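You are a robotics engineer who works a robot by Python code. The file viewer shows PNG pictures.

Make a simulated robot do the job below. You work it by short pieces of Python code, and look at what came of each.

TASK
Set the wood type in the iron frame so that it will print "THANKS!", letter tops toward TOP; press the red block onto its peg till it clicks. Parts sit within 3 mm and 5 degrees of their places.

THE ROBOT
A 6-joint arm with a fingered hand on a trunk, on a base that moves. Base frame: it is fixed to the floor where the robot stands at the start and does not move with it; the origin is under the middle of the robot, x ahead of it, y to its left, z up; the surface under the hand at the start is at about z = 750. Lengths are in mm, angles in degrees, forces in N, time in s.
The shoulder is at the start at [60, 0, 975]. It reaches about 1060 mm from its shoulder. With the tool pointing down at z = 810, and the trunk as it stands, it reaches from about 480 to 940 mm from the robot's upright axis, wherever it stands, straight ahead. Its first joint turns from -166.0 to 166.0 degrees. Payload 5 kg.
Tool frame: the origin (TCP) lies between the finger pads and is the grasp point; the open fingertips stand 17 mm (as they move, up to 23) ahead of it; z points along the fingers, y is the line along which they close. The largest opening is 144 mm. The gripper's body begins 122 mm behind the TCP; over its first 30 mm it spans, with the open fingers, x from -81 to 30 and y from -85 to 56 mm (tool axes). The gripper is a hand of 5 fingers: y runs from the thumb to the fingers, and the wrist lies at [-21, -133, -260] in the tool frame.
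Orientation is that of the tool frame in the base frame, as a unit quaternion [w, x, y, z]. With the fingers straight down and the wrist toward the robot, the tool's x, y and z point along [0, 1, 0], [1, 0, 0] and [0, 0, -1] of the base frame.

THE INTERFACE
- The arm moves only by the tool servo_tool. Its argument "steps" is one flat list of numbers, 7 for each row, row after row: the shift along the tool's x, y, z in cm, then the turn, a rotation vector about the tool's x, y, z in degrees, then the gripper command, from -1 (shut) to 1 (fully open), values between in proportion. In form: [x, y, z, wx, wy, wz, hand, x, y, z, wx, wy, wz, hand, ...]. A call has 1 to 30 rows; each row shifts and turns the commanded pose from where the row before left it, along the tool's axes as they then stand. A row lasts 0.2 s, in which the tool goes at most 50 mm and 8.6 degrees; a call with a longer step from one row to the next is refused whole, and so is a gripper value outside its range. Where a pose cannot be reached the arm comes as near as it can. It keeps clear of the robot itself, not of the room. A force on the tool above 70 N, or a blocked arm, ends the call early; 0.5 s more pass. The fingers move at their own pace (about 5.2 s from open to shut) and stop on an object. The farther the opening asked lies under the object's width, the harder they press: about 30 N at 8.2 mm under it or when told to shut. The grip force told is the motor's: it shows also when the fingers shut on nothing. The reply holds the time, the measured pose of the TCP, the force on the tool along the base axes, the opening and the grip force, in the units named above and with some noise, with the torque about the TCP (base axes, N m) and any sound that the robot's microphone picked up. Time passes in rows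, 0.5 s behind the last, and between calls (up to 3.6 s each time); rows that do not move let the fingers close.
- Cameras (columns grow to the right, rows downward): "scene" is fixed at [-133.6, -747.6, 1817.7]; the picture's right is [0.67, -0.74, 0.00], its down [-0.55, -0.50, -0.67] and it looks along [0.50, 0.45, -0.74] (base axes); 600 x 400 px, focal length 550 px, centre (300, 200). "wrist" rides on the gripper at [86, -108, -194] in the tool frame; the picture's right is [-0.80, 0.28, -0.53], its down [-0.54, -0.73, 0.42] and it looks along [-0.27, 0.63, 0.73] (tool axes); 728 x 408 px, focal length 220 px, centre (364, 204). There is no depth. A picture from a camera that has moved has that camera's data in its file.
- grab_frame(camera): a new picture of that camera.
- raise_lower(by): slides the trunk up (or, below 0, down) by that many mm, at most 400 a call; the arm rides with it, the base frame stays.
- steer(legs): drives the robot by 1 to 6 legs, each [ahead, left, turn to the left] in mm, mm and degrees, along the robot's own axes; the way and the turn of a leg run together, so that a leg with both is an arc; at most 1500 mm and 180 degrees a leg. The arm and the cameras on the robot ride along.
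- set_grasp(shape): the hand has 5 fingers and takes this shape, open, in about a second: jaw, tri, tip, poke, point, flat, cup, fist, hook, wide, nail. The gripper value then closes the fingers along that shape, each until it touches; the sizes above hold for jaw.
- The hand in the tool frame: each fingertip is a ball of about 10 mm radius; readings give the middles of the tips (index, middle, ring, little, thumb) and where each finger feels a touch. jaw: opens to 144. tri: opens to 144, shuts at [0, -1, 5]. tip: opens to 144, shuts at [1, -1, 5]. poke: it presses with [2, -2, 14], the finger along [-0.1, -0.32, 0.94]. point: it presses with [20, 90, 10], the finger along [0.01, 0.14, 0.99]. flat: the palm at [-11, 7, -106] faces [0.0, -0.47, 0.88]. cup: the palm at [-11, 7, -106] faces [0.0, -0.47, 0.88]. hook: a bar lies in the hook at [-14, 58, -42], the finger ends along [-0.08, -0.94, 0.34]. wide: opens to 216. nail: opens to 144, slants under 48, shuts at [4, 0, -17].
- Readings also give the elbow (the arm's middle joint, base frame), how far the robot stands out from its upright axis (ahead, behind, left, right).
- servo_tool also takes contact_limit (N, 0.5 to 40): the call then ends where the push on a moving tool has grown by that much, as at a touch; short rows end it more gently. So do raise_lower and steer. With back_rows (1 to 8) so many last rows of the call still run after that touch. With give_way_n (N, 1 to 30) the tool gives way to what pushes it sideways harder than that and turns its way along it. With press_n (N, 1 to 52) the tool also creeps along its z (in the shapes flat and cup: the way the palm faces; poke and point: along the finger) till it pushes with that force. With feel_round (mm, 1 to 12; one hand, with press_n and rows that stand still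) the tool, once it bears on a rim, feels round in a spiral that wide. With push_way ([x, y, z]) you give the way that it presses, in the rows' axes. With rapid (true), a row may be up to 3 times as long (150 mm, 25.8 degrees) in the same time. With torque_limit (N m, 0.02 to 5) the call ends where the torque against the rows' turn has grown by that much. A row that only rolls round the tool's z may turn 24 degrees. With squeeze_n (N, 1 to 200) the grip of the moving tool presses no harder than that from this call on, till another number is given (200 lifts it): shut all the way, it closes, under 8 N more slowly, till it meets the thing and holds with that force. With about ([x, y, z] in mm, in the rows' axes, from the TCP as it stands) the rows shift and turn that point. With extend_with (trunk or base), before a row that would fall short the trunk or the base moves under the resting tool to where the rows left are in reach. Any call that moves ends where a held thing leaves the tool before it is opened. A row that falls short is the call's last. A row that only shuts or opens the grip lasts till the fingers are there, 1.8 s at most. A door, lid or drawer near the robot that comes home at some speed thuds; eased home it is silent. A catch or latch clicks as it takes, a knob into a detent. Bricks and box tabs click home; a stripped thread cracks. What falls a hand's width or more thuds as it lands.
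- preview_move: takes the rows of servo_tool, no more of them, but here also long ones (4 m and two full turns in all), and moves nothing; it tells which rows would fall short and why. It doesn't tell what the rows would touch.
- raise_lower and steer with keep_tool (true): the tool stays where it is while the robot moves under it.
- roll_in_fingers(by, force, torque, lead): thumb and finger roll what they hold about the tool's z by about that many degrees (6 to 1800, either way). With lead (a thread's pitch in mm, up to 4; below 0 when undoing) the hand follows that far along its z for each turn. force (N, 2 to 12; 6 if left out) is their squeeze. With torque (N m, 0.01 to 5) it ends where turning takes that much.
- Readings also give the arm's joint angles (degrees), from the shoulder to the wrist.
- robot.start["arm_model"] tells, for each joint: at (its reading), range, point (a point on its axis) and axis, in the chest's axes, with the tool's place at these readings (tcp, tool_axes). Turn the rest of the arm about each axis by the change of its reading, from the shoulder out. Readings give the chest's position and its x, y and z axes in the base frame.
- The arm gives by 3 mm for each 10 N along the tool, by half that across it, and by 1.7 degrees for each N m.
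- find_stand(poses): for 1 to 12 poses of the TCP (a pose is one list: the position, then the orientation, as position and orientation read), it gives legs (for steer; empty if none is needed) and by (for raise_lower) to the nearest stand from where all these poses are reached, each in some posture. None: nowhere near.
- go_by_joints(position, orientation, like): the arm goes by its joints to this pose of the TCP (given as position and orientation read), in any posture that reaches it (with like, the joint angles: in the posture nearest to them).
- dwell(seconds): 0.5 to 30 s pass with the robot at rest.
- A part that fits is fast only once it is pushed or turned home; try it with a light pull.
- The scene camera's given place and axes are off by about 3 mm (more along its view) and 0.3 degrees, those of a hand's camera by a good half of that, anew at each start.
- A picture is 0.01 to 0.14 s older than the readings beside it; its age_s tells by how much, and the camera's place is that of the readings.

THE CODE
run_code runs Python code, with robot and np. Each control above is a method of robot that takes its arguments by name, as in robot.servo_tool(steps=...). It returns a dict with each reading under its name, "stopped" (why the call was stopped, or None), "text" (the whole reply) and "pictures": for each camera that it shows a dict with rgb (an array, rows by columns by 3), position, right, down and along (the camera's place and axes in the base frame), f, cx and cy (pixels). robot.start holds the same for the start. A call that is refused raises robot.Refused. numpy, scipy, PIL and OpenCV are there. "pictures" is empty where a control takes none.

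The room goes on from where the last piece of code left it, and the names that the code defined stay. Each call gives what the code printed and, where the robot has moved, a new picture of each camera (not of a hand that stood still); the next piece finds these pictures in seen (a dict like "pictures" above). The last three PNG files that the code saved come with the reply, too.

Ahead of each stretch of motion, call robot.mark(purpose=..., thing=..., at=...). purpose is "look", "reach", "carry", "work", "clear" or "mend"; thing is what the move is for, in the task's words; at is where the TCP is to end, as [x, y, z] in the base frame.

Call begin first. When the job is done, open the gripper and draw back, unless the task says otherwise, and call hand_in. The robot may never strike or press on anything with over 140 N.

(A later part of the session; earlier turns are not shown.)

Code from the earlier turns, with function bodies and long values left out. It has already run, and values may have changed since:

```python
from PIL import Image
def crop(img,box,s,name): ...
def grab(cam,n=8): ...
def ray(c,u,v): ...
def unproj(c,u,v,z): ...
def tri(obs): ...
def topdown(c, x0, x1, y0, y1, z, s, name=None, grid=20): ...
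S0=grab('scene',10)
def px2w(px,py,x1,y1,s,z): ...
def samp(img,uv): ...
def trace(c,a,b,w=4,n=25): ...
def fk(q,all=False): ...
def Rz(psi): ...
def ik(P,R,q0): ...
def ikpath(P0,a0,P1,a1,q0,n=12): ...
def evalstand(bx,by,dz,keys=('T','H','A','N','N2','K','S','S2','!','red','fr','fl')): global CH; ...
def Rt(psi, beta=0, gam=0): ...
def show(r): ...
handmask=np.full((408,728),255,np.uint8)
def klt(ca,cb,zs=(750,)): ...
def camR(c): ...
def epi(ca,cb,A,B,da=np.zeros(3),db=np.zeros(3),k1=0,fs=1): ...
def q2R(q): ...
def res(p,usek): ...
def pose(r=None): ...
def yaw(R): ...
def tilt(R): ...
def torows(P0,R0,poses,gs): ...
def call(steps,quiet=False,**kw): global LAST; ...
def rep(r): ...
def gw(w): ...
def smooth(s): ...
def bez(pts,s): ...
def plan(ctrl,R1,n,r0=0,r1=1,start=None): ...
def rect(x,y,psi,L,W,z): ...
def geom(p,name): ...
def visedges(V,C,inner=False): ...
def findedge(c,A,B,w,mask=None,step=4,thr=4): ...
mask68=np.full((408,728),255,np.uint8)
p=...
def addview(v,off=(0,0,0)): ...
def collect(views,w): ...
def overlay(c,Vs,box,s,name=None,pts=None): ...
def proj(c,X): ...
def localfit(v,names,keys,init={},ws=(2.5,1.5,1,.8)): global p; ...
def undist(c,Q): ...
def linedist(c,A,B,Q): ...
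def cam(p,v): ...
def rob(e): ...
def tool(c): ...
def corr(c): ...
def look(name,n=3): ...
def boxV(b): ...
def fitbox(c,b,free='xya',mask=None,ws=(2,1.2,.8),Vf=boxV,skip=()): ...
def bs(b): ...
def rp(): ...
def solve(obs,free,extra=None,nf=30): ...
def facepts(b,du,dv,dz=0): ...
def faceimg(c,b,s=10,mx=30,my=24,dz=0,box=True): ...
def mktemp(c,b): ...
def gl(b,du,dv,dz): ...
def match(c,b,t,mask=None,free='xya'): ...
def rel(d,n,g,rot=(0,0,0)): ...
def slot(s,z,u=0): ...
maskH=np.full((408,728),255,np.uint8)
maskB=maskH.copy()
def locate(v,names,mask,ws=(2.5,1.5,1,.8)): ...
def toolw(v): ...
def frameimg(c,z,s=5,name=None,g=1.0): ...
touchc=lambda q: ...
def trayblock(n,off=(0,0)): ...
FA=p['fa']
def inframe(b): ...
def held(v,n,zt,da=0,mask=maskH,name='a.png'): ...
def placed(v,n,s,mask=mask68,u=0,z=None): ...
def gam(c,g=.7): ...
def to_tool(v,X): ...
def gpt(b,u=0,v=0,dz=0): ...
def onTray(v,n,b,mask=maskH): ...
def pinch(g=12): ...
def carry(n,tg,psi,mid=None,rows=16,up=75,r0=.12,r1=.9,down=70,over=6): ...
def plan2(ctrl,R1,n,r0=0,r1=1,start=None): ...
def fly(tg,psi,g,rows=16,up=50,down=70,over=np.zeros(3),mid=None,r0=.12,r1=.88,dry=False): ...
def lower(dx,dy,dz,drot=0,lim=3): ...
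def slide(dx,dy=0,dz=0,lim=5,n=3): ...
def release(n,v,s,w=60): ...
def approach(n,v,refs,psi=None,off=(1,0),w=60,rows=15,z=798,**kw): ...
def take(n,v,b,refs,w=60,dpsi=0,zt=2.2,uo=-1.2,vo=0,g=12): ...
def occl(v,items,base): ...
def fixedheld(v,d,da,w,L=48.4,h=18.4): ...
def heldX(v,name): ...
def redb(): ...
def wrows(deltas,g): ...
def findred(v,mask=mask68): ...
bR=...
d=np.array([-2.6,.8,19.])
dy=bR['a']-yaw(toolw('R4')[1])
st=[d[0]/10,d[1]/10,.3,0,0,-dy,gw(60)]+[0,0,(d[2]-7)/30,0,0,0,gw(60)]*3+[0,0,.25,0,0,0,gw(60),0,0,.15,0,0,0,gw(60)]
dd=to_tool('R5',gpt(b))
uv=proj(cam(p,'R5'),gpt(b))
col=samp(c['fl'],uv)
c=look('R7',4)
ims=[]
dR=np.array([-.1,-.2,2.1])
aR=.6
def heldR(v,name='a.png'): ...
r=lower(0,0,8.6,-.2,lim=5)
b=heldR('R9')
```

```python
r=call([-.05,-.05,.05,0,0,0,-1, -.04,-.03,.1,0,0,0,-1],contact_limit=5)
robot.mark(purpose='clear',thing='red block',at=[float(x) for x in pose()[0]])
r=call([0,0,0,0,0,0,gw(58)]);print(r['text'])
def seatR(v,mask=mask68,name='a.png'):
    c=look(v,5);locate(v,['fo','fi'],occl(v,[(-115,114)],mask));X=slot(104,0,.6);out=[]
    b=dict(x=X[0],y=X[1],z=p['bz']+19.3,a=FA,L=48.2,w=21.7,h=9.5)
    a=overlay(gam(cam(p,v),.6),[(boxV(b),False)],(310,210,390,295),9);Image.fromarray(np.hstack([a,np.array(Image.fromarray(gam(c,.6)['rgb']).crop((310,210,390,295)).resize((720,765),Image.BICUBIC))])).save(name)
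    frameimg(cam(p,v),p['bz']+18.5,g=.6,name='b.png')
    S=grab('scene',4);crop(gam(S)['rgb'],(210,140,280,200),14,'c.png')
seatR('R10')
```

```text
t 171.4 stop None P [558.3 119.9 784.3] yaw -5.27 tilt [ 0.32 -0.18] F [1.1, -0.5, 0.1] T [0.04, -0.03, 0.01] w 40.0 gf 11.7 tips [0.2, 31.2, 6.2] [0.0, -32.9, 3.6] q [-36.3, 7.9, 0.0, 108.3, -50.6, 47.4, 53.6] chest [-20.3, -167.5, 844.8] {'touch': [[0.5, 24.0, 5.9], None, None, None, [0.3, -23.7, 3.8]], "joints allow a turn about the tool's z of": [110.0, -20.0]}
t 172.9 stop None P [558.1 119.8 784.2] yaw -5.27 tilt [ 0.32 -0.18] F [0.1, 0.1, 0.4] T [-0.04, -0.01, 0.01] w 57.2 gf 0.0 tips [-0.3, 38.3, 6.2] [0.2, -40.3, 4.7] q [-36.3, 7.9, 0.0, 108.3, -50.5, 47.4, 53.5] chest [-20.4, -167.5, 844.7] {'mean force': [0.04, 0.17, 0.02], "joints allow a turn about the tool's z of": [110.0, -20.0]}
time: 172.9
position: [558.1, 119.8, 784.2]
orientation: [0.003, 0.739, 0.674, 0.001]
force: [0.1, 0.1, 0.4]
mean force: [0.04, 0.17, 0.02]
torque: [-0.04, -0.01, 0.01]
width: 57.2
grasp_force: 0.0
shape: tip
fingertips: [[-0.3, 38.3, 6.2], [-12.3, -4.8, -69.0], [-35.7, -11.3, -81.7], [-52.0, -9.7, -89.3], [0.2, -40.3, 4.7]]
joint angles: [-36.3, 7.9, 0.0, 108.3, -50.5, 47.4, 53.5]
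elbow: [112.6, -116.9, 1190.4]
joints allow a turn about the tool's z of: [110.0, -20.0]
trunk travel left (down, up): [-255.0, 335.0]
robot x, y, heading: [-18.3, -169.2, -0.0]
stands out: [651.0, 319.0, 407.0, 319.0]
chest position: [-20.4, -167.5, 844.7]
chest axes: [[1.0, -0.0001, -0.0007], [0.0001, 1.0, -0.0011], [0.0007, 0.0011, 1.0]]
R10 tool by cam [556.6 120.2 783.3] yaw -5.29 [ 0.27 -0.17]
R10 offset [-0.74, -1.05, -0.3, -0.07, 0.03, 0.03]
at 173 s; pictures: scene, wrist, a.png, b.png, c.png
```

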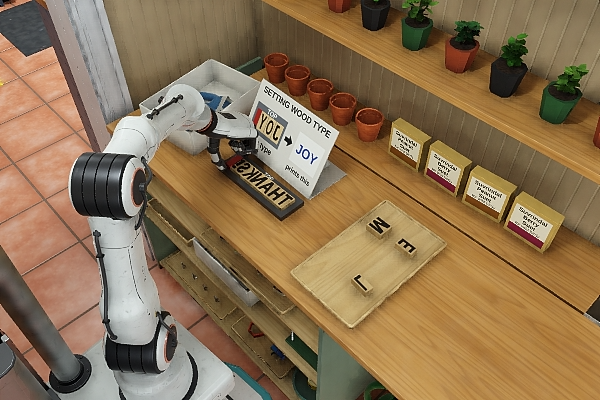

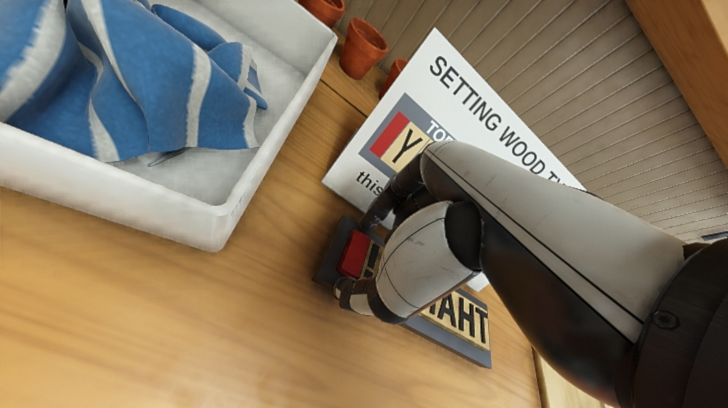

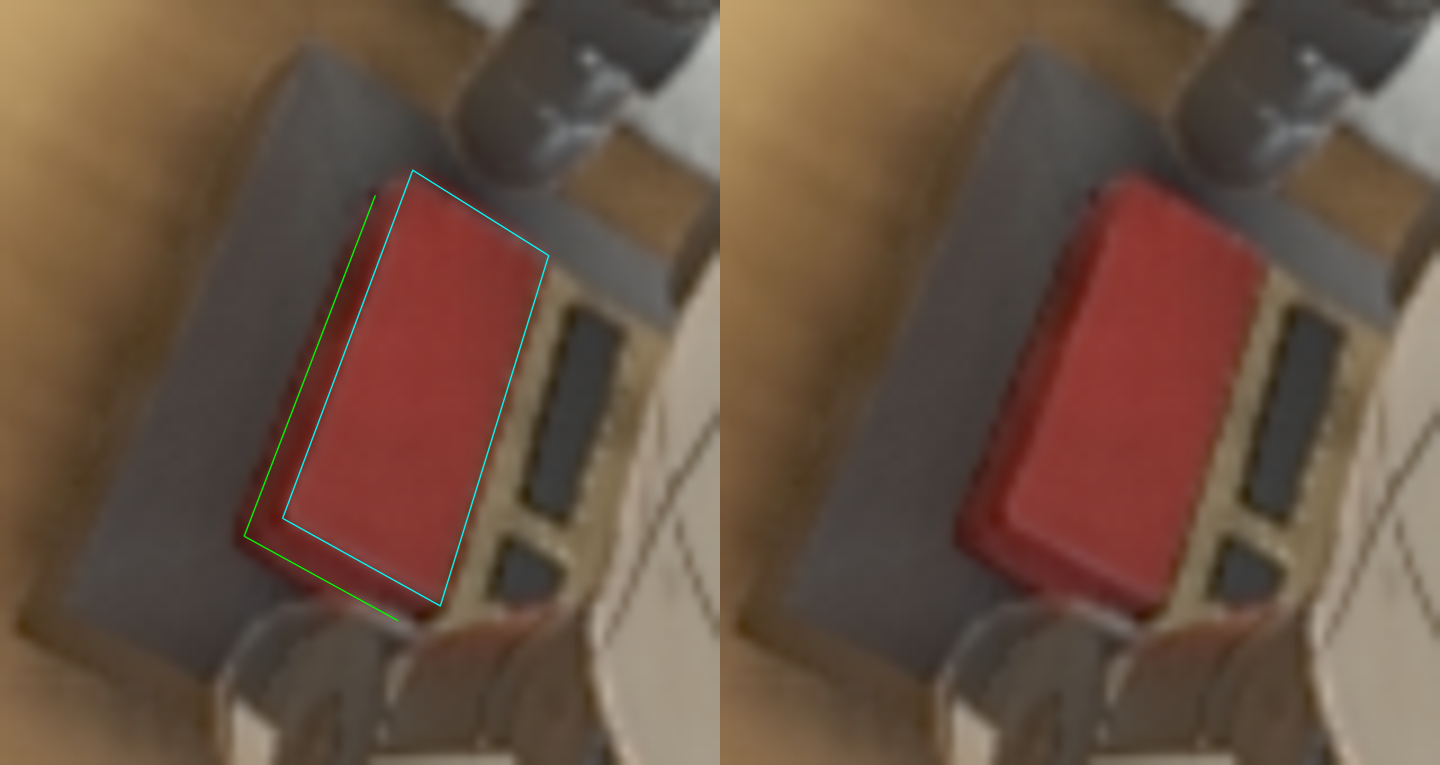

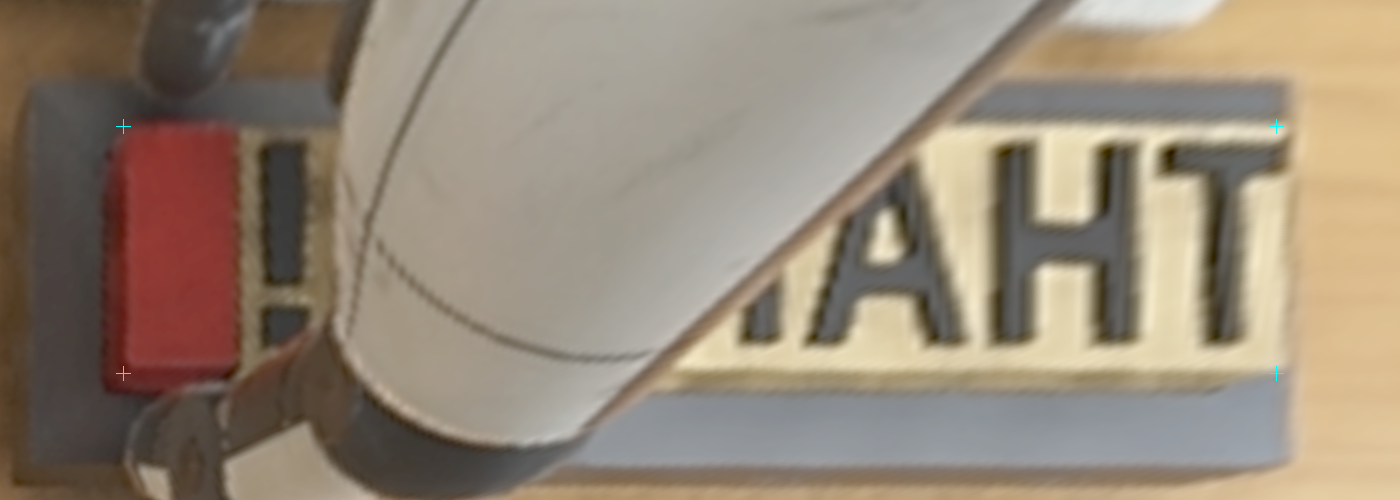

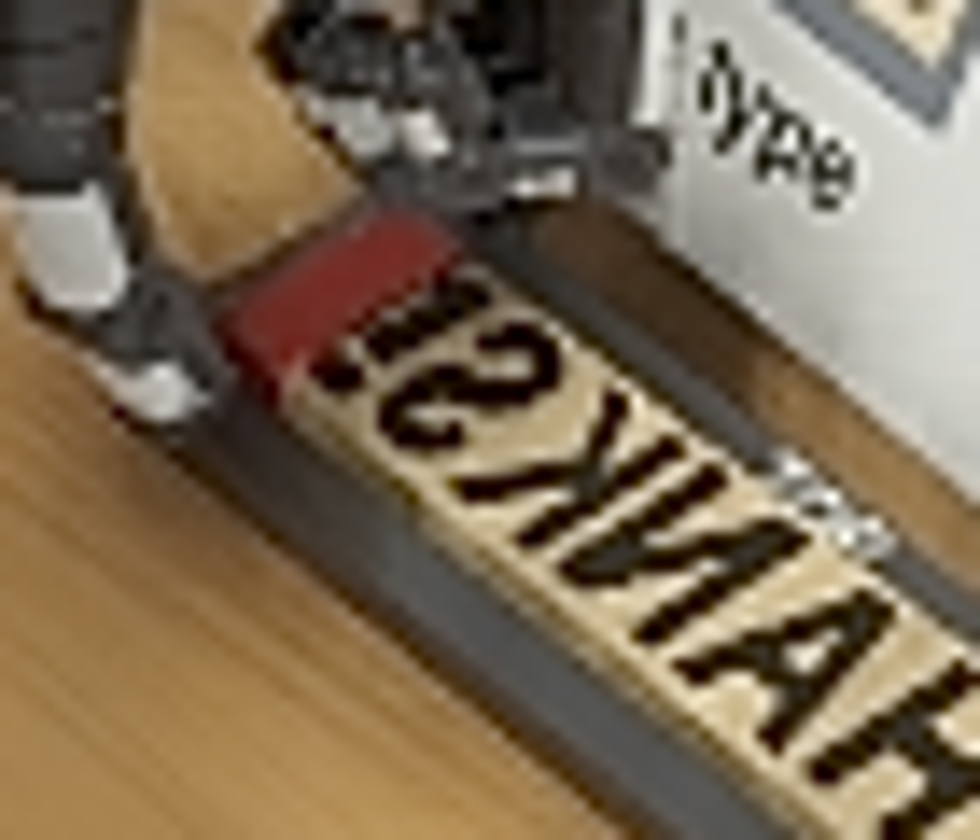

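```python
X=slot(104.2,0,.3);robot.mark(purpose='work',thing='red block',at=[float(X[0]),float(X[1]),792.])
d=to_tool('R10',[X[0],X[1],798.5]);print(d)
r=call([0,0,-.6,0,0,0,gw(58), float(d[0])/20,float(d[1])/20,-.6,0,0,0,gw(58), float(d[0])/20,float(d[1])/20,float(d[2]+12)/10,0,0,0,-1]+[0,0,0,0,0,0,-1]*2,squeeze_n=12)
c=look('R11',2);crop(gam(c,.6)['rgb'],(310,210,390,295),9,'a.png')
if r['width']<8 and not r['stopped']:
    r=call([0,0,0,0,0,0,-1]*8,press_n=20);print(r['text'])
    c=look('R12',2);crop(gam(c,.6)['rgb'],(310,210,390,295),9,'b.png')
    S=grab('scene',4);crop(gam(S)['rgb'],(210,140,280,200),14,'c.png')
```

```text
[  1.13346822   0.24171249 -15.49015037]
t 174.4 stop None P [557.1 120.8 799.2] yaw -5.27 tilt [ 0.32 -0.18] F [-0.5, 0.0, 0.0] T [0.0, 0.02, -0.01] w 25.1 gf 0.0 tips [1.4, 21.2, 6.4] [0.0, -27.2, 3.9] q [-36.4, 7.1, 0.0, 107.1, -49.7, 49.3, 51.3] chest [-20.4, -167.5, 844.8] {'mean force': [-0.43, 0.15, 0.01], "joints allow a turn about the tool's z of": [110.0, -30.0]}
R11 tool by cam [556.4 121.  797.8] yaw -5.34 [ 0.27 -0.15]
at 175 s; pictures: scene, wrist, a.png
```

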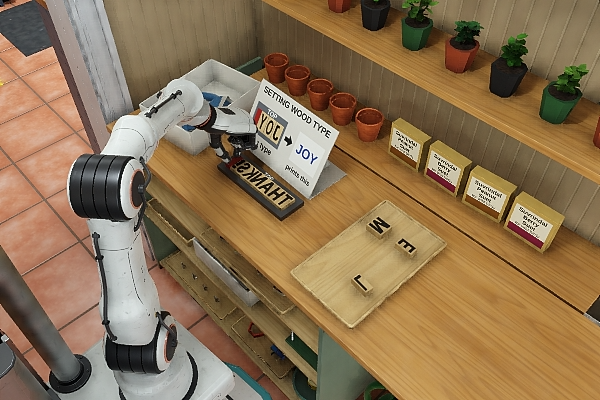

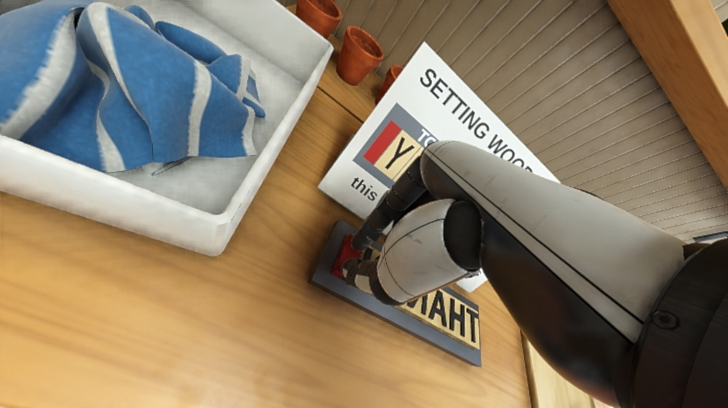

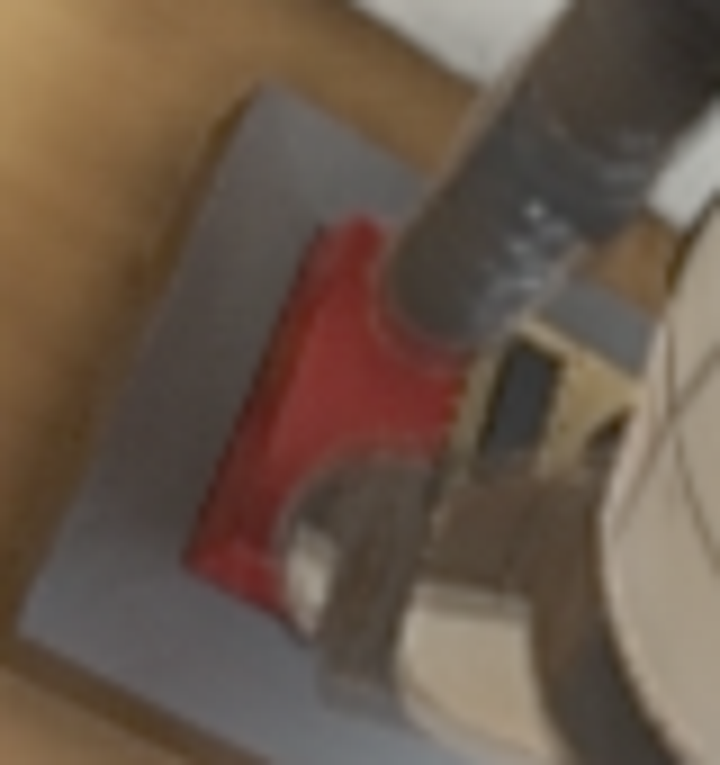

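```python
r=call([0,0,0,0,0,0,-1]*3)
if r['width']<8 and not r['stopped']:
    r=call([0,0,0,0,0,0,-1]*8,press_n=20);print(r['text'])
    c=look('R12',2);crop(gam(c,.6)['rgb'],(310,210,390,295),9,'b.png')
    S=grab('scene',2);crop(gam(S)['rgb'],(210,140,280,200),14,'c.png')
```

```text
t 176.0 stop None P [557.1 120.7 799.2] yaw -5.27 tilt [ 0.32 -0.18] F [0.3, -0.1, 0.4] T [0.0, 0.03, 0.0] w 0.0 gf 2.8 tips [1.9, 7.0, 6.2] [0.7, -10.3, 4.0] q [-36.4, 7.1, 0.0, 107.1, -49.8, 49.3, 51.3] chest [-20.4, -167.5, 844.7] {'mean force': [0.01, -0.17, -0.2], "joints allow a turn about the tool's z of": [110.0, -30.0]}
t 177.8 stop None P [556.7 120.7 792.6] yaw -5.19 tilt [0.26 0.39] F [-3.2, 0.6, 18.9] T [0.09, 0.26, 0.06] w 0.0 gf 11.7 tips [3.2, 3.5, 5.0] [-1.5, -11.0, 3.9] q [-36.2, 7.5, 0.0, 107.6, -49.4, 48.0, 52.1] chest [-20.1, -169.8, 845.6] {'mean force': [-2.82, -0.55, 14.76], 'touch': [None, None, None, None, [1.9, -9.6, 12.1]], "joints allow a turn about the tool's z of": [110.0, -20.0], 'heard': 'snap'}
time: 177.8
position: [556.7, 120.7, 792.6]
orientation: [-0.001, 0.738, 0.674, 0.004]
force: [-3.2, 0.6, 18.9]
mean force: [-2.82, -0.55, 14.76]
torque: [0.09, 0.26, 0.06]
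width: 0.0
grasp_force: 11.7
shape: tip
fingertips: [[3.2, 3.5, 5.0], [-12.2, -4.4, -82.7], [-36.3, -5.6, -93.3], [-53.6, -8.3, -100.2], [-1.5, -11.0, 3.9]]
touch: [-, -, -, -, [1.9, -9.6, 12.1]]
joint angles: [-36.2, 7.5, 0.0, 107.6, -49.4, 48.0, 52.1]
elbow: [105.3, -117.4, 1190.6]
joints allow a turn about the tool's z of: [110.0, -20.0]
trunk travel left (down, up): [-255.0, 335.0]
robot x, y, heading: [-18.3, -169.2, -0.0]
stands out: [638.0, 319.0, 406.0, 319.0]
chest position: [-20.1, -169.8, 845.6]
chest axes: [[1.0, 0.0, 0.0003], [0.0, 1.0, -0.0007], [-0.0003, 0.0007, 1.0]]
heard: snap
R12 tool by cam [555.8 121.5 793.9] yaw -5.15 [0.27 0.36]
at 178 s; pictures: scene, wrist, b.png, c.png
```

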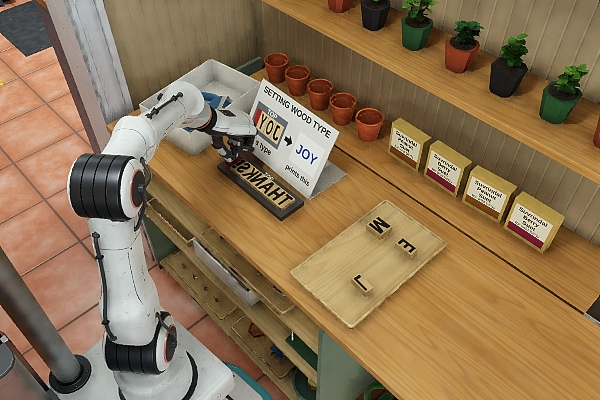

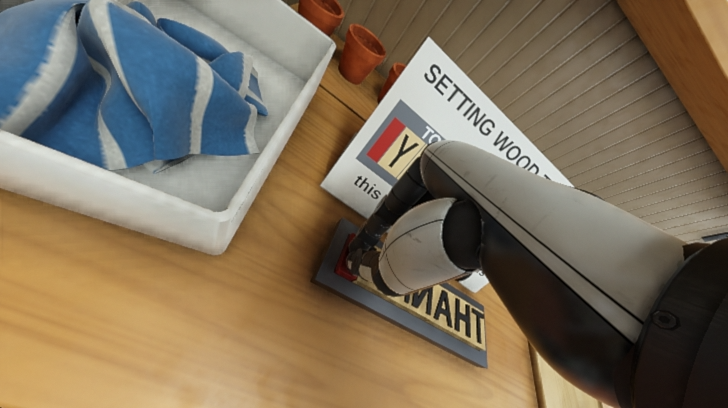

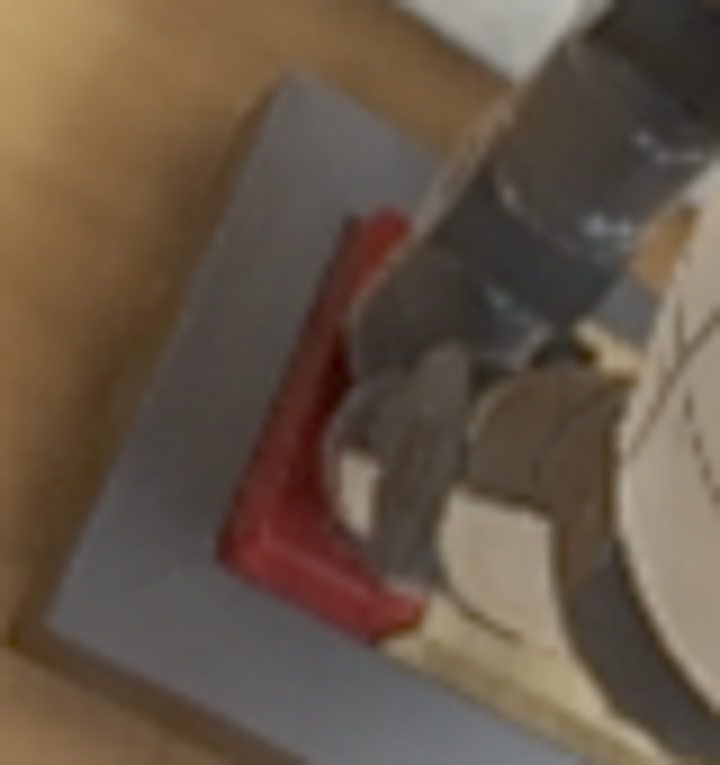

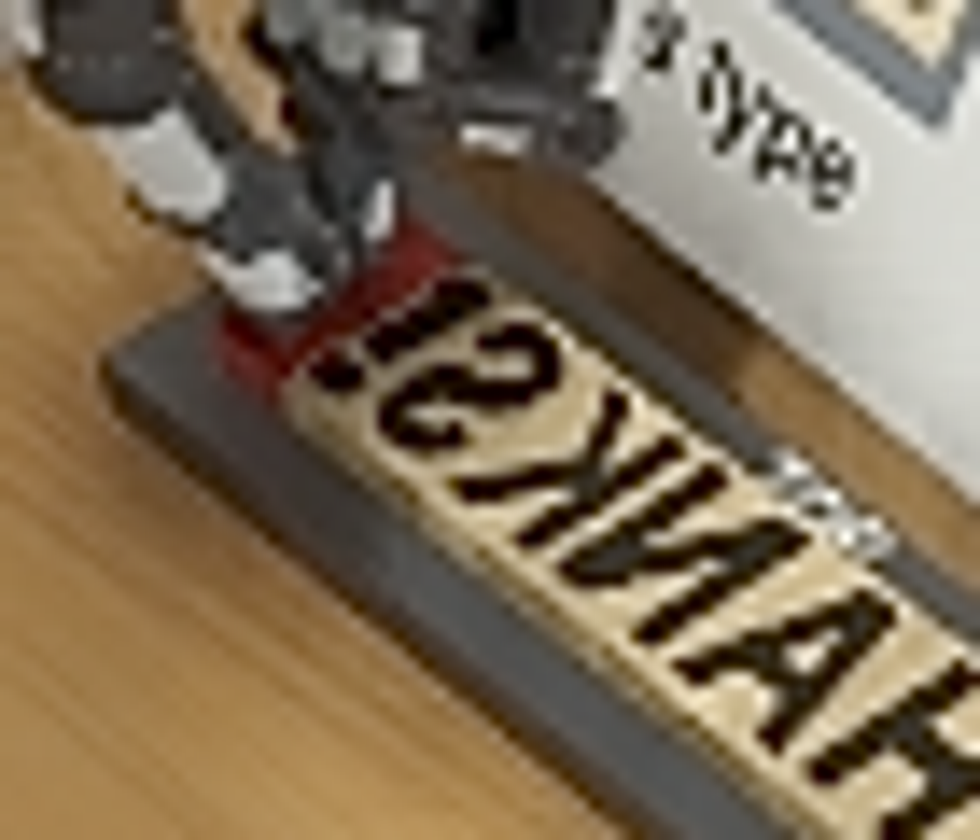

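```python
robot.mark(purpose='work',thing='red block',at=[557.5,120.5,785.])
r=call([0,0,-.4,0,0,0,-1, 0,0,-.4,0,0,0,-1, 0,0,-.35,0,0,0,gw(58)]+[0,0,0,0,0,0,gw(58)]*9)
c=look('R13',3);locate('R13',['fo','fi'],occl('R13',[(-115,114)],mask68));X=slot(104.2,0,.8);d=to_tool('R13',[X[0],X[1],783.8]);print(d)
frameimg(cam(p,'R13'),p['bz']+18.5,g=.6,name='b.png')
assert r['width']>54
r=call([float(d[0])/10,float(d[1])/10,.3,0,0,0,gw(58)]+[0,0,float(d[2]-6)/30,0,0,0,gw(58)]*3+[0,0,.15,0,0,0,gw(58)]*2,contact_limit=3)
ok=pinch(10);c=look('R14',2);crop(gam(c,.6)['rgb'],(310,210,390,295),9,'a.png')
```

```text
t 180.3 stop None P [557.1 120.2 794.7] yaw -5.27 tilt [ 0.32 -0.18] F [-0.3, 0.4, 0.0] T [0.0, 0.01, 0.02] w 56.8 gf 0.1 tips [-0.3, 38.9, 5.2] [0.8, -40.3, 5.4] q [-36.3, 7.4, 0.0, 107.5, -50.0, 48.7, 52.0] chest [-20.3, -168.9, 845.4] {'mean force': [0.14, -0.01, 0.23], "joints allow a turn about the tool's z of": [110.0, -20.0]}
R13 tool by cam [555.8 120.8 793.9] yaw -5.23 [ 0.23 -0.19]
R13 offset [-0.09, -1.16, -0.66, -0.06, 0.05, -0.01]
[0.76554775 0.98328123 9.479122  ]
t 182.0 stop None P [558.6 120.6 785.3] yaw -5.27 tilt [ 0.32 -0.18] F [1.5, 0.2, 0.6] T [-0.04, 0.09, 0.0] w 56.8 gf 0.0 tips [-0.3, 38.9, 5.2] [0.8, -40.3, 5.4] q [-36.3, 8.1, 0.0, 107.9, -50.5, 47.6, 53.3] chest [-20.3, -169.0, 845.5] {"joints allow a turn about the tool's z of": [110.0, -20.0]}
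t 183.6 stop None P [559.1 120.6 785.3] yaw -5.27 tilt [ 0.32 -0.18] F [0.3, -0.2, -0.3] T [0.0, 0.0, 0.02] w 42.6 gf 5.2 tips [0.9, 29.5, 5.8] [0.6, -33.3, 3.6] q [-36.2, 8.2, 0.0, 107.9, -50.4, 47.6, 53.3] chest [-20.2, -168.9, 845.4] {'mean force': [0.0, -0.06, 0.17], 'touch': [[-0.2, 23.4, 9.2], None, None, None, [-0.2, -25.5, 9.2]], "joints allow a turn about the tool's z of": [110.0, -20.0]}
R14 tool by cam [558.  119.9 785.3] yaw -5.30 [ 0.37 -0.2 ]
at 184 s; pictures: scene, wrist, b.png, a.png
```

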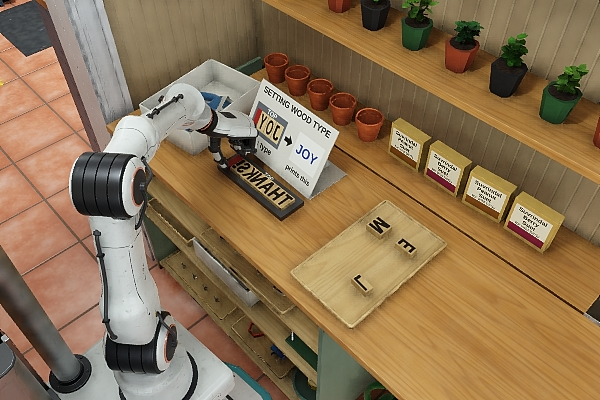

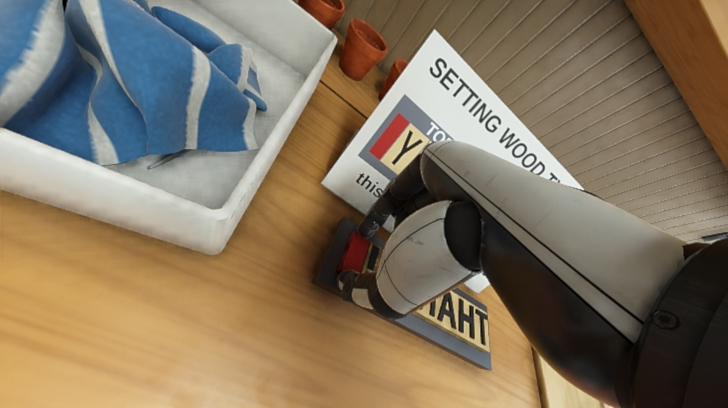

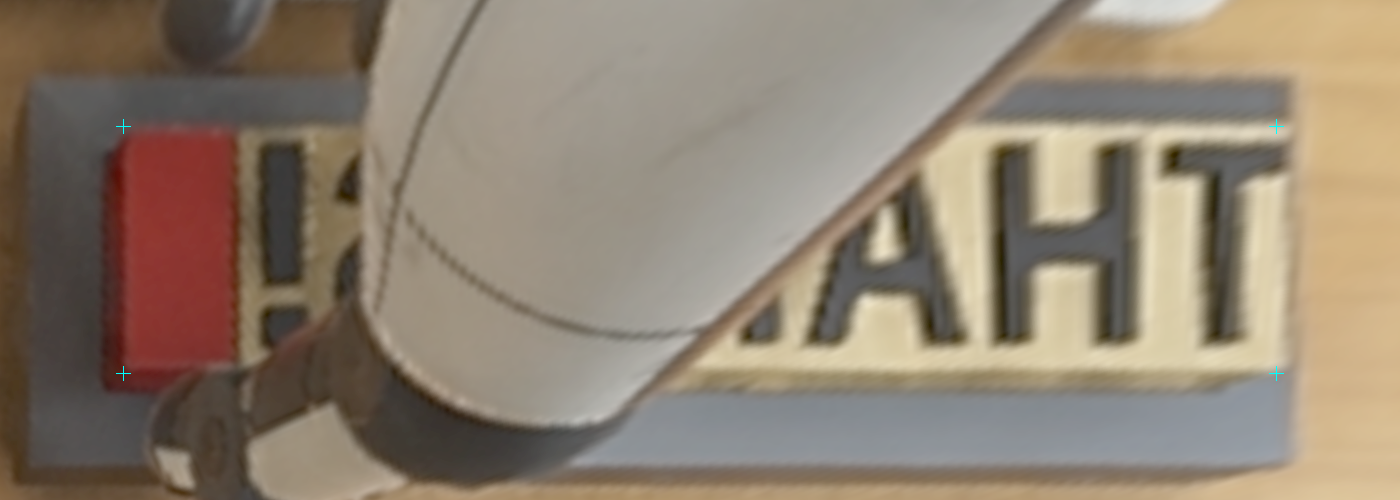

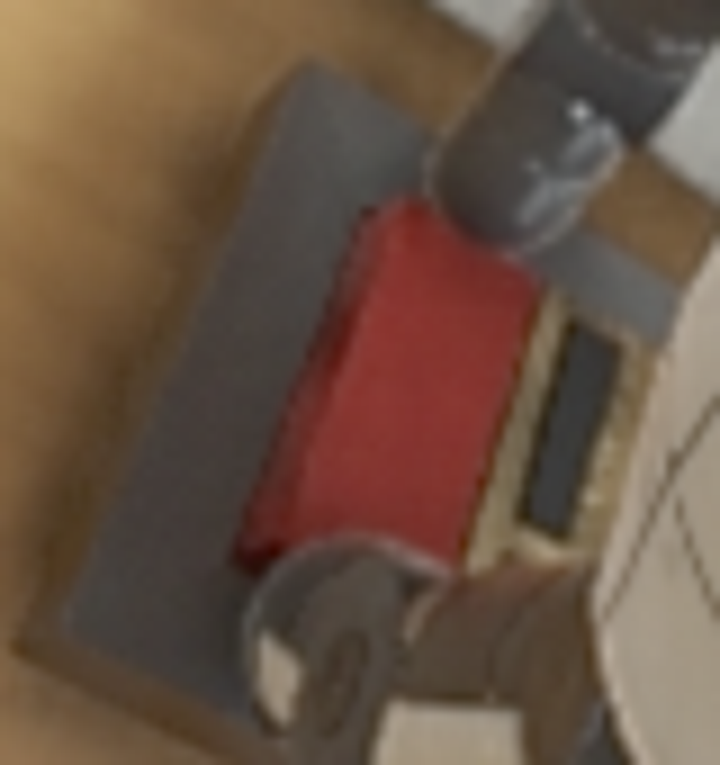

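```python
r=call([0,0,-.05,0,0,0,-1]*5+[0,0,0,0,0,0,-1]*2,contact_limit=2.5);print(r['text'])
c=look('R15',3);ims=[]
for v in ['R14','R15']:
    locate(v,['fo','fi'],occl(v,[(-115,114)],maskH));ims.append(frameimg(cam(p,v),p['bz']+18.5,s=8,g=.6)[:,:640])
Image.fromarray(np.hstack(ims)).save('a.png')
```

```text
t 185.9 stop stopped in row 7: the force on the tool changed by as much as was asked; the commanded pose now lies on the row's line, as far along as the tool got P [559.9 122.  789.8] yaw -5.27 tilt [ 0.4 -0.1] F [1.3, -0.8, 4.1] T [-0.03, 0.06, 0.01] w 31.5 gf 10.2 tips [1.0, 23.2, 4.5] [-0.3, -22.5, 3.3] q [-36.4, 7.9, 0.0, 107.4, -50.3, 48.2, 52.8] chest [-20.3, -169.0, 845.5] {'mean force': [0.73, 0.01, 2.26], 'touch': [[-4.8, 22.4, 15.1], None, None, None, [-5.6, -24.0, 14.9]], "joints allow a turn about the tool's z of": [110.0, -20.0], 'stopped in row 7': "the force on the tool changed by as much as was asked; the commanded pose now lies on the row's line, as far along as the tool got"}
time: 185.9
position: [559.9, 122.0, 789.8]
orientation: [0.003, 0.739, 0.674, 0.002]
force: [1.3, -0.8, 4.1]
mean force: [0.73, 0.01, 2.26]
torque: [-0.03, 0.06, 0.01]
width: 31.5
grasp_force: 10.2
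shape: tip
fingertips: [[1.0, 23.2, 4.5], [-12.2, -4.2, -79.2], [-35.6, -8.1, -89.7], [-52.4, -9.6, -96.4], [-0.3, -22.5, 3.3]]
touch: [[-4.8, 22.4, 15.1], -, -, -, [-5.6, -24.0, 14.9]]
joint angles: [-36.4, 7.9, 0.0, 107.4, -50.3, 48.2, 52.8]
elbow: [109.9, -117.5, 1193.2]
joints allow a turn about the tool's z of: [110.0, -20.0]
trunk travel left (down, up): [-255.0, 335.0]
robot x, y, heading: [-18.2, -169.2, -0.0]
stands out: [643.0, 319.0, 409.0, 319.0]
chest position: [-20.3, -169.0, 845.5]
chest axes: [[1.0, -0.0001, -0.0007], [0.0001, 1.0, -0.001], [0.0007, 0.001, 1.0]]
stopped in row 7: the force on the tool changed by as much as was asked; the commanded pose now lies on the row's line, as far along as the tool got
R15 tool by cam [558.4 122.8 790.5] yaw -5.22 [ 0.4  -0.13]
R14 offset [-0.54, -0.2, -0.84, 0.01, 0.05, 0.06]
R15 offset [-0.74, -1.26, -1.11, -0.01, 0.07, 0.01]
at 186 s; pictures: scene, wrist, a.png
```

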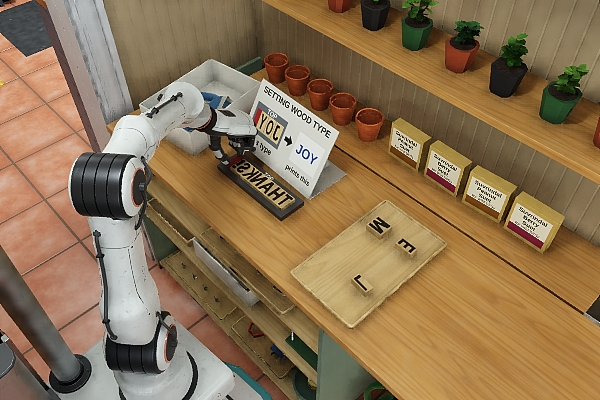

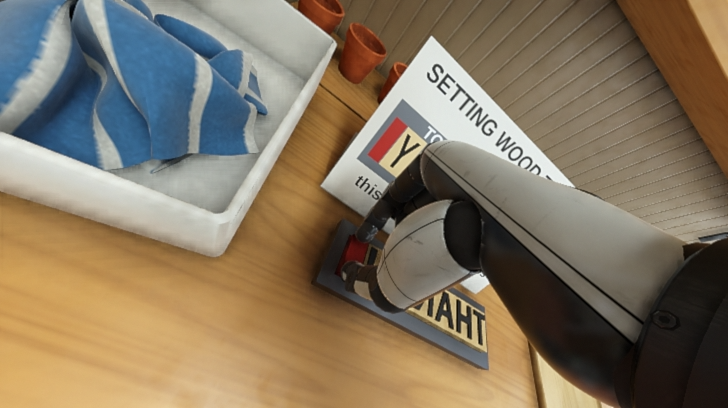

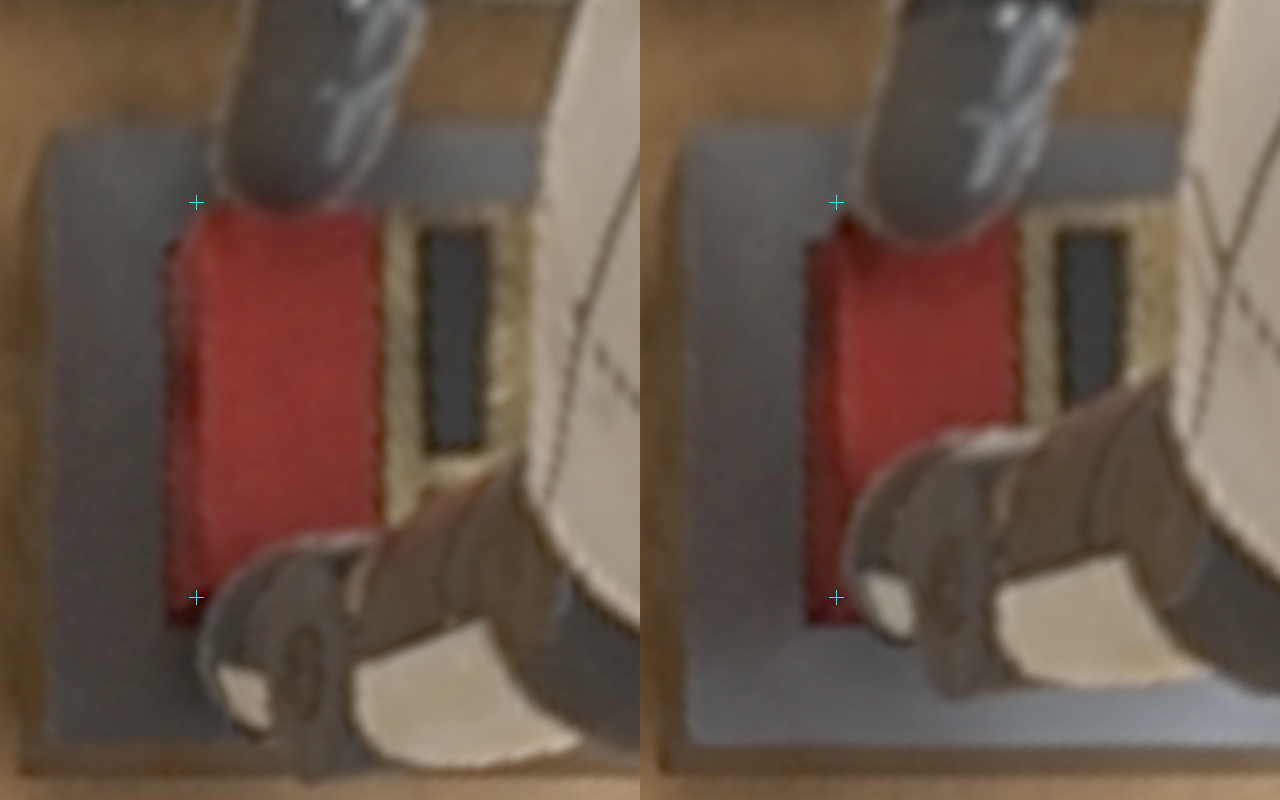

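```python
robot.mark(purpose='clear',thing='red block',at=[500.,-85.,900.])
P0,R0,ps=plan2([pose()[0]+[0,0,60],pose()[0]+[-20,-10,110],[500,-85,900]],Rz(FA),15)
st=torows(P0,R0,ps,[gw(50)]*5+[1]*10);t=robot.preview_move(steps=st)['text'];print(t[:22]);assert t.startswith('every row')
r=call(st+[0,0,0,0,0,0,1]*5,squeeze_n=200)
c=look('F',6);locate('F',['fo'],handmask,(3,2,1.5,1,.8))
frameimg(cam(p,'F'),p['bz']+18.5,g=.8,name='a.png')
s=-115.4
for n,s in zip('THANKS!',[-100.5,-69.5,-35,1.5,35,63.5,84.5]): placed('F',n,s,handmask,u=.5)
im=frameimg(cam(p,'F'),p['bz']+18.5,g=.8);Image.fromarray(np.vstack([im,im[:,::-1]])).save('a.png')
SF=grab('scene',6);Image.fromarray(np.hstack([S0['rgb'],SF['rgb']])).resize((1800,600),Image.BICUBIC).save('b.png')
dif=np.clip(np.abs(SF['fl']/SF['fl'][:,350:].mean()-S0['fl']/S0['fl'][:,350:].mean())*300,0,255).astype(np.uint8);Image.fromarray(dif).resize((1200,800)).save('c.png')
```

```text
every row is in reach

t 190.6 stop None P [499.3 -84.7 897.8] yaw -4.62 tilt [ 0.15 -0.33] F [-0.8, -0.2, 0.0] T [0.0, 0.0, 0.0] w 137.5 gf 0.1 tips [0.1, 80.9, 4.2] [0.6, -83.7, 3.5] q [-13.0, -18.9, 0.0, 119.2, -29.1, 52.4, 11.3] chest [-20.6, -169.4, 845.4] {'mean force': [-0.24, -0.07, 0.1], "joints allow a turn about the tool's z of": [130.0, -130.0]}
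F tool by cam [497.8 -84.3 897.1] yaw -4.71 [ 0.17 -0.13]
F offset [-0.47, -0.55, 0.68, -0.04, 0.03, 0.02]
T {'u': 0.12, 's': -100.86, 'da': 0.09, 'bot': -9.69} rms 0.26
H {'u': 1.1, 's': -70.29, 'da': 0.73, 'bot': -9.69} rms 0.31
A {'u': 0.04, 's': -34.92, 'da': -0.62, 'bot': -9.69} rms 0.26
N {'u': 0.43, 's': 1.82, 'da': 0.73, 'bot': -9.69} rms 0.44
K {'u': 0.16, 's': 34.85, 'da': -0.32, 'bot': -9.69} rms 0.45
S {'u': 0.41, 's': 64.19, 'da': 0.76, 'bot': -9.69} rms 0.29
! {'u': 0.54, 's': 85.25, 'da': 1.15, 'bot': -9.69} rms 0.30
at 199 s; pictures: scene, wrist, a.png, b.png, c.png
```

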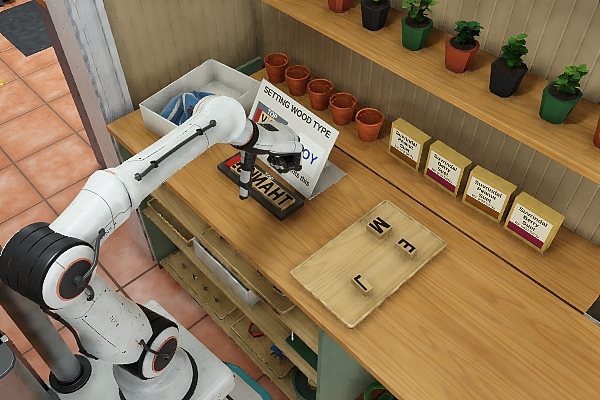

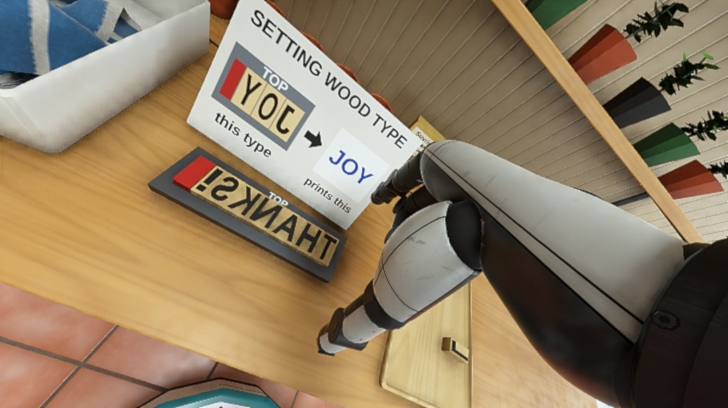

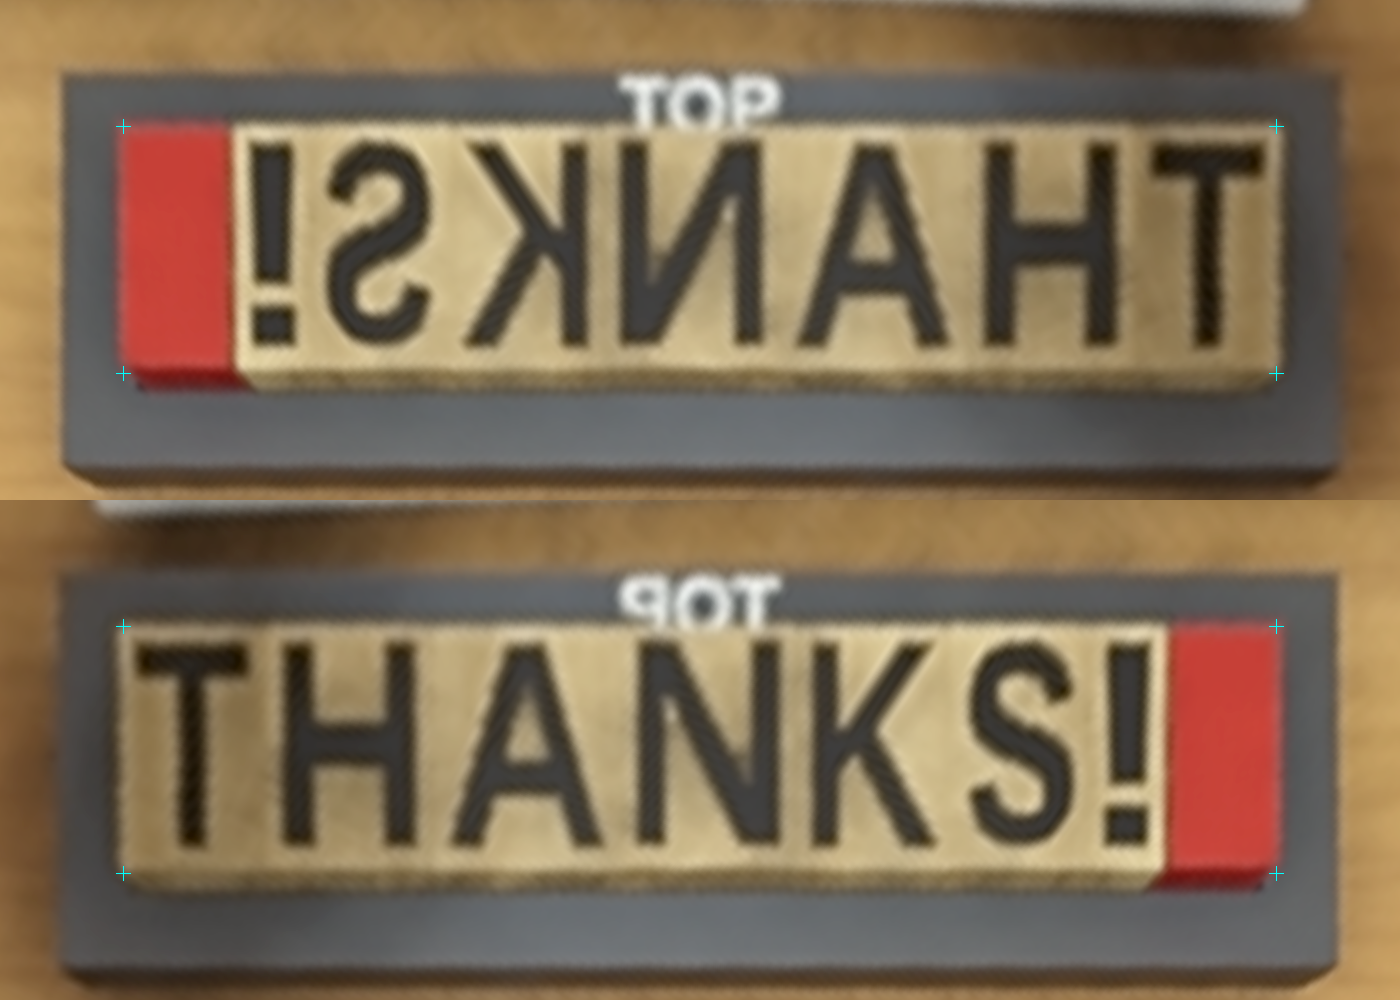

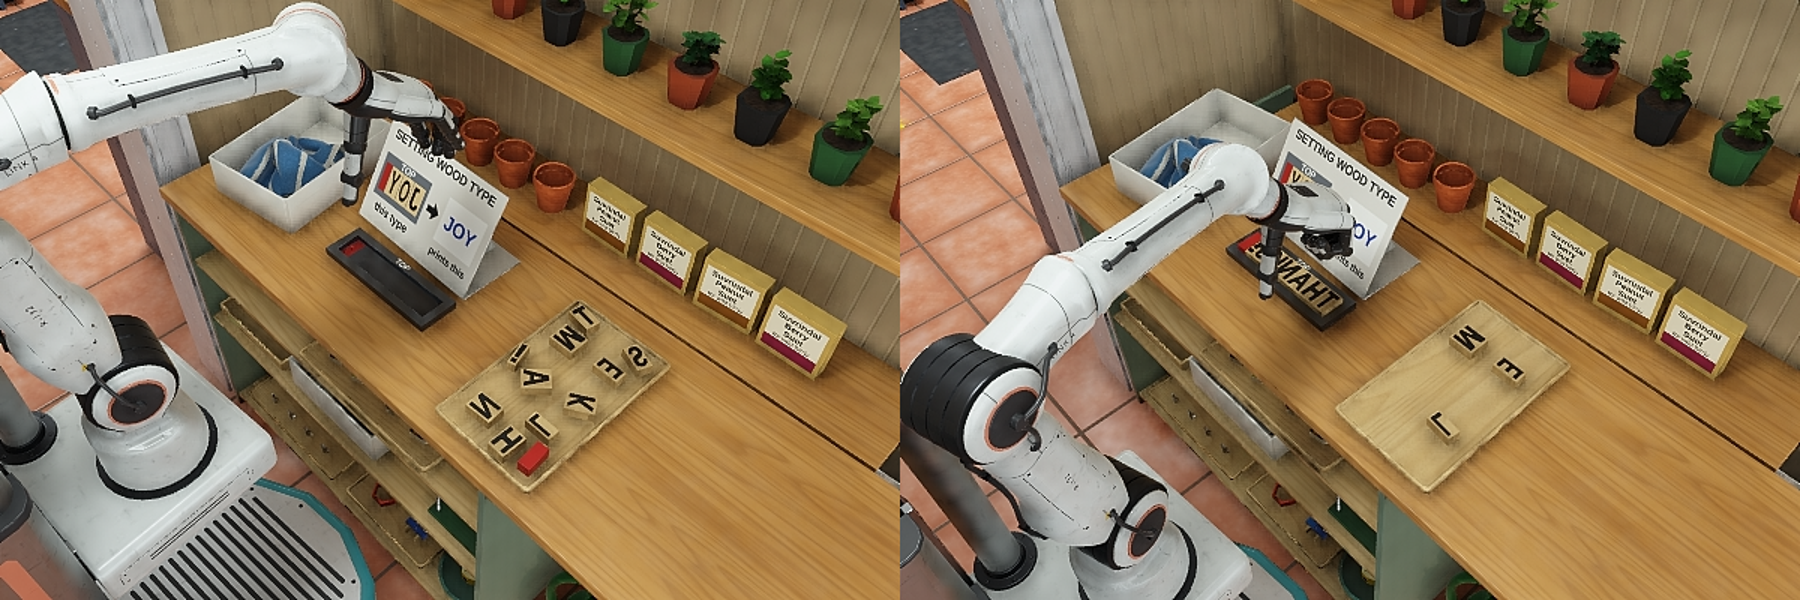

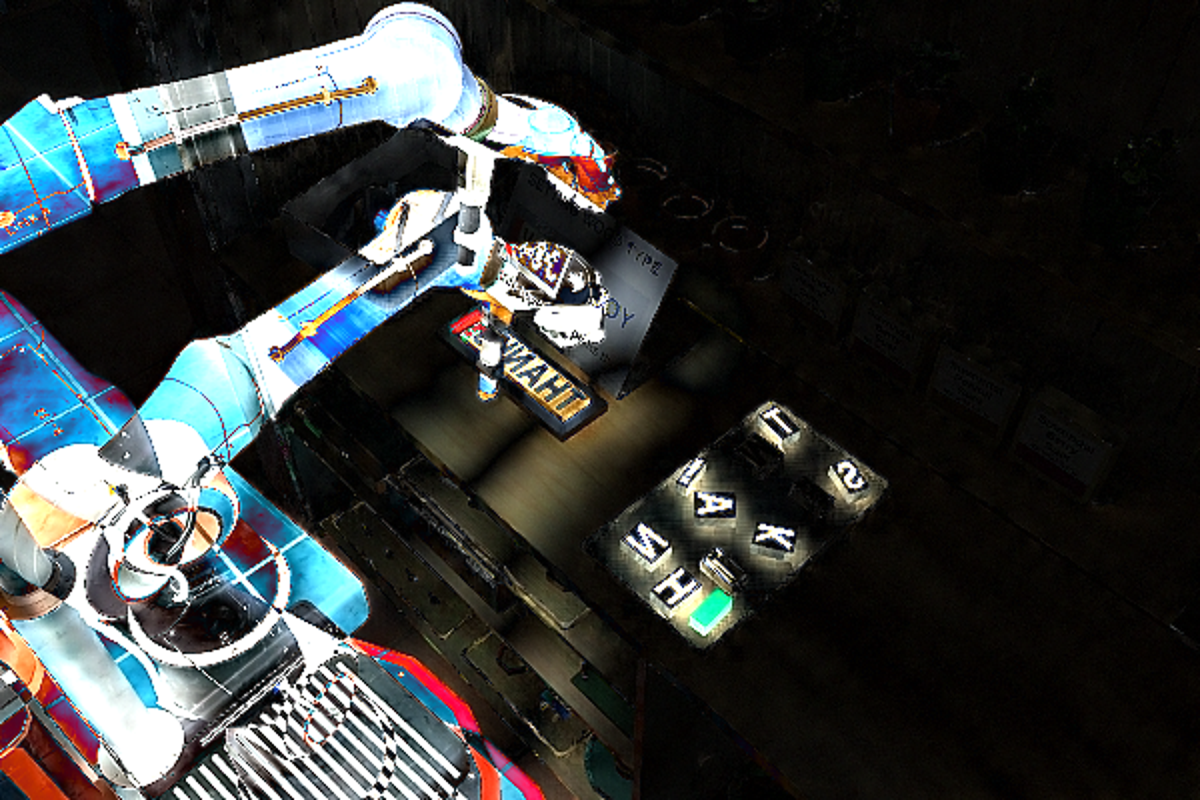

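Request:
hand_in()

```text
Handed in.
```

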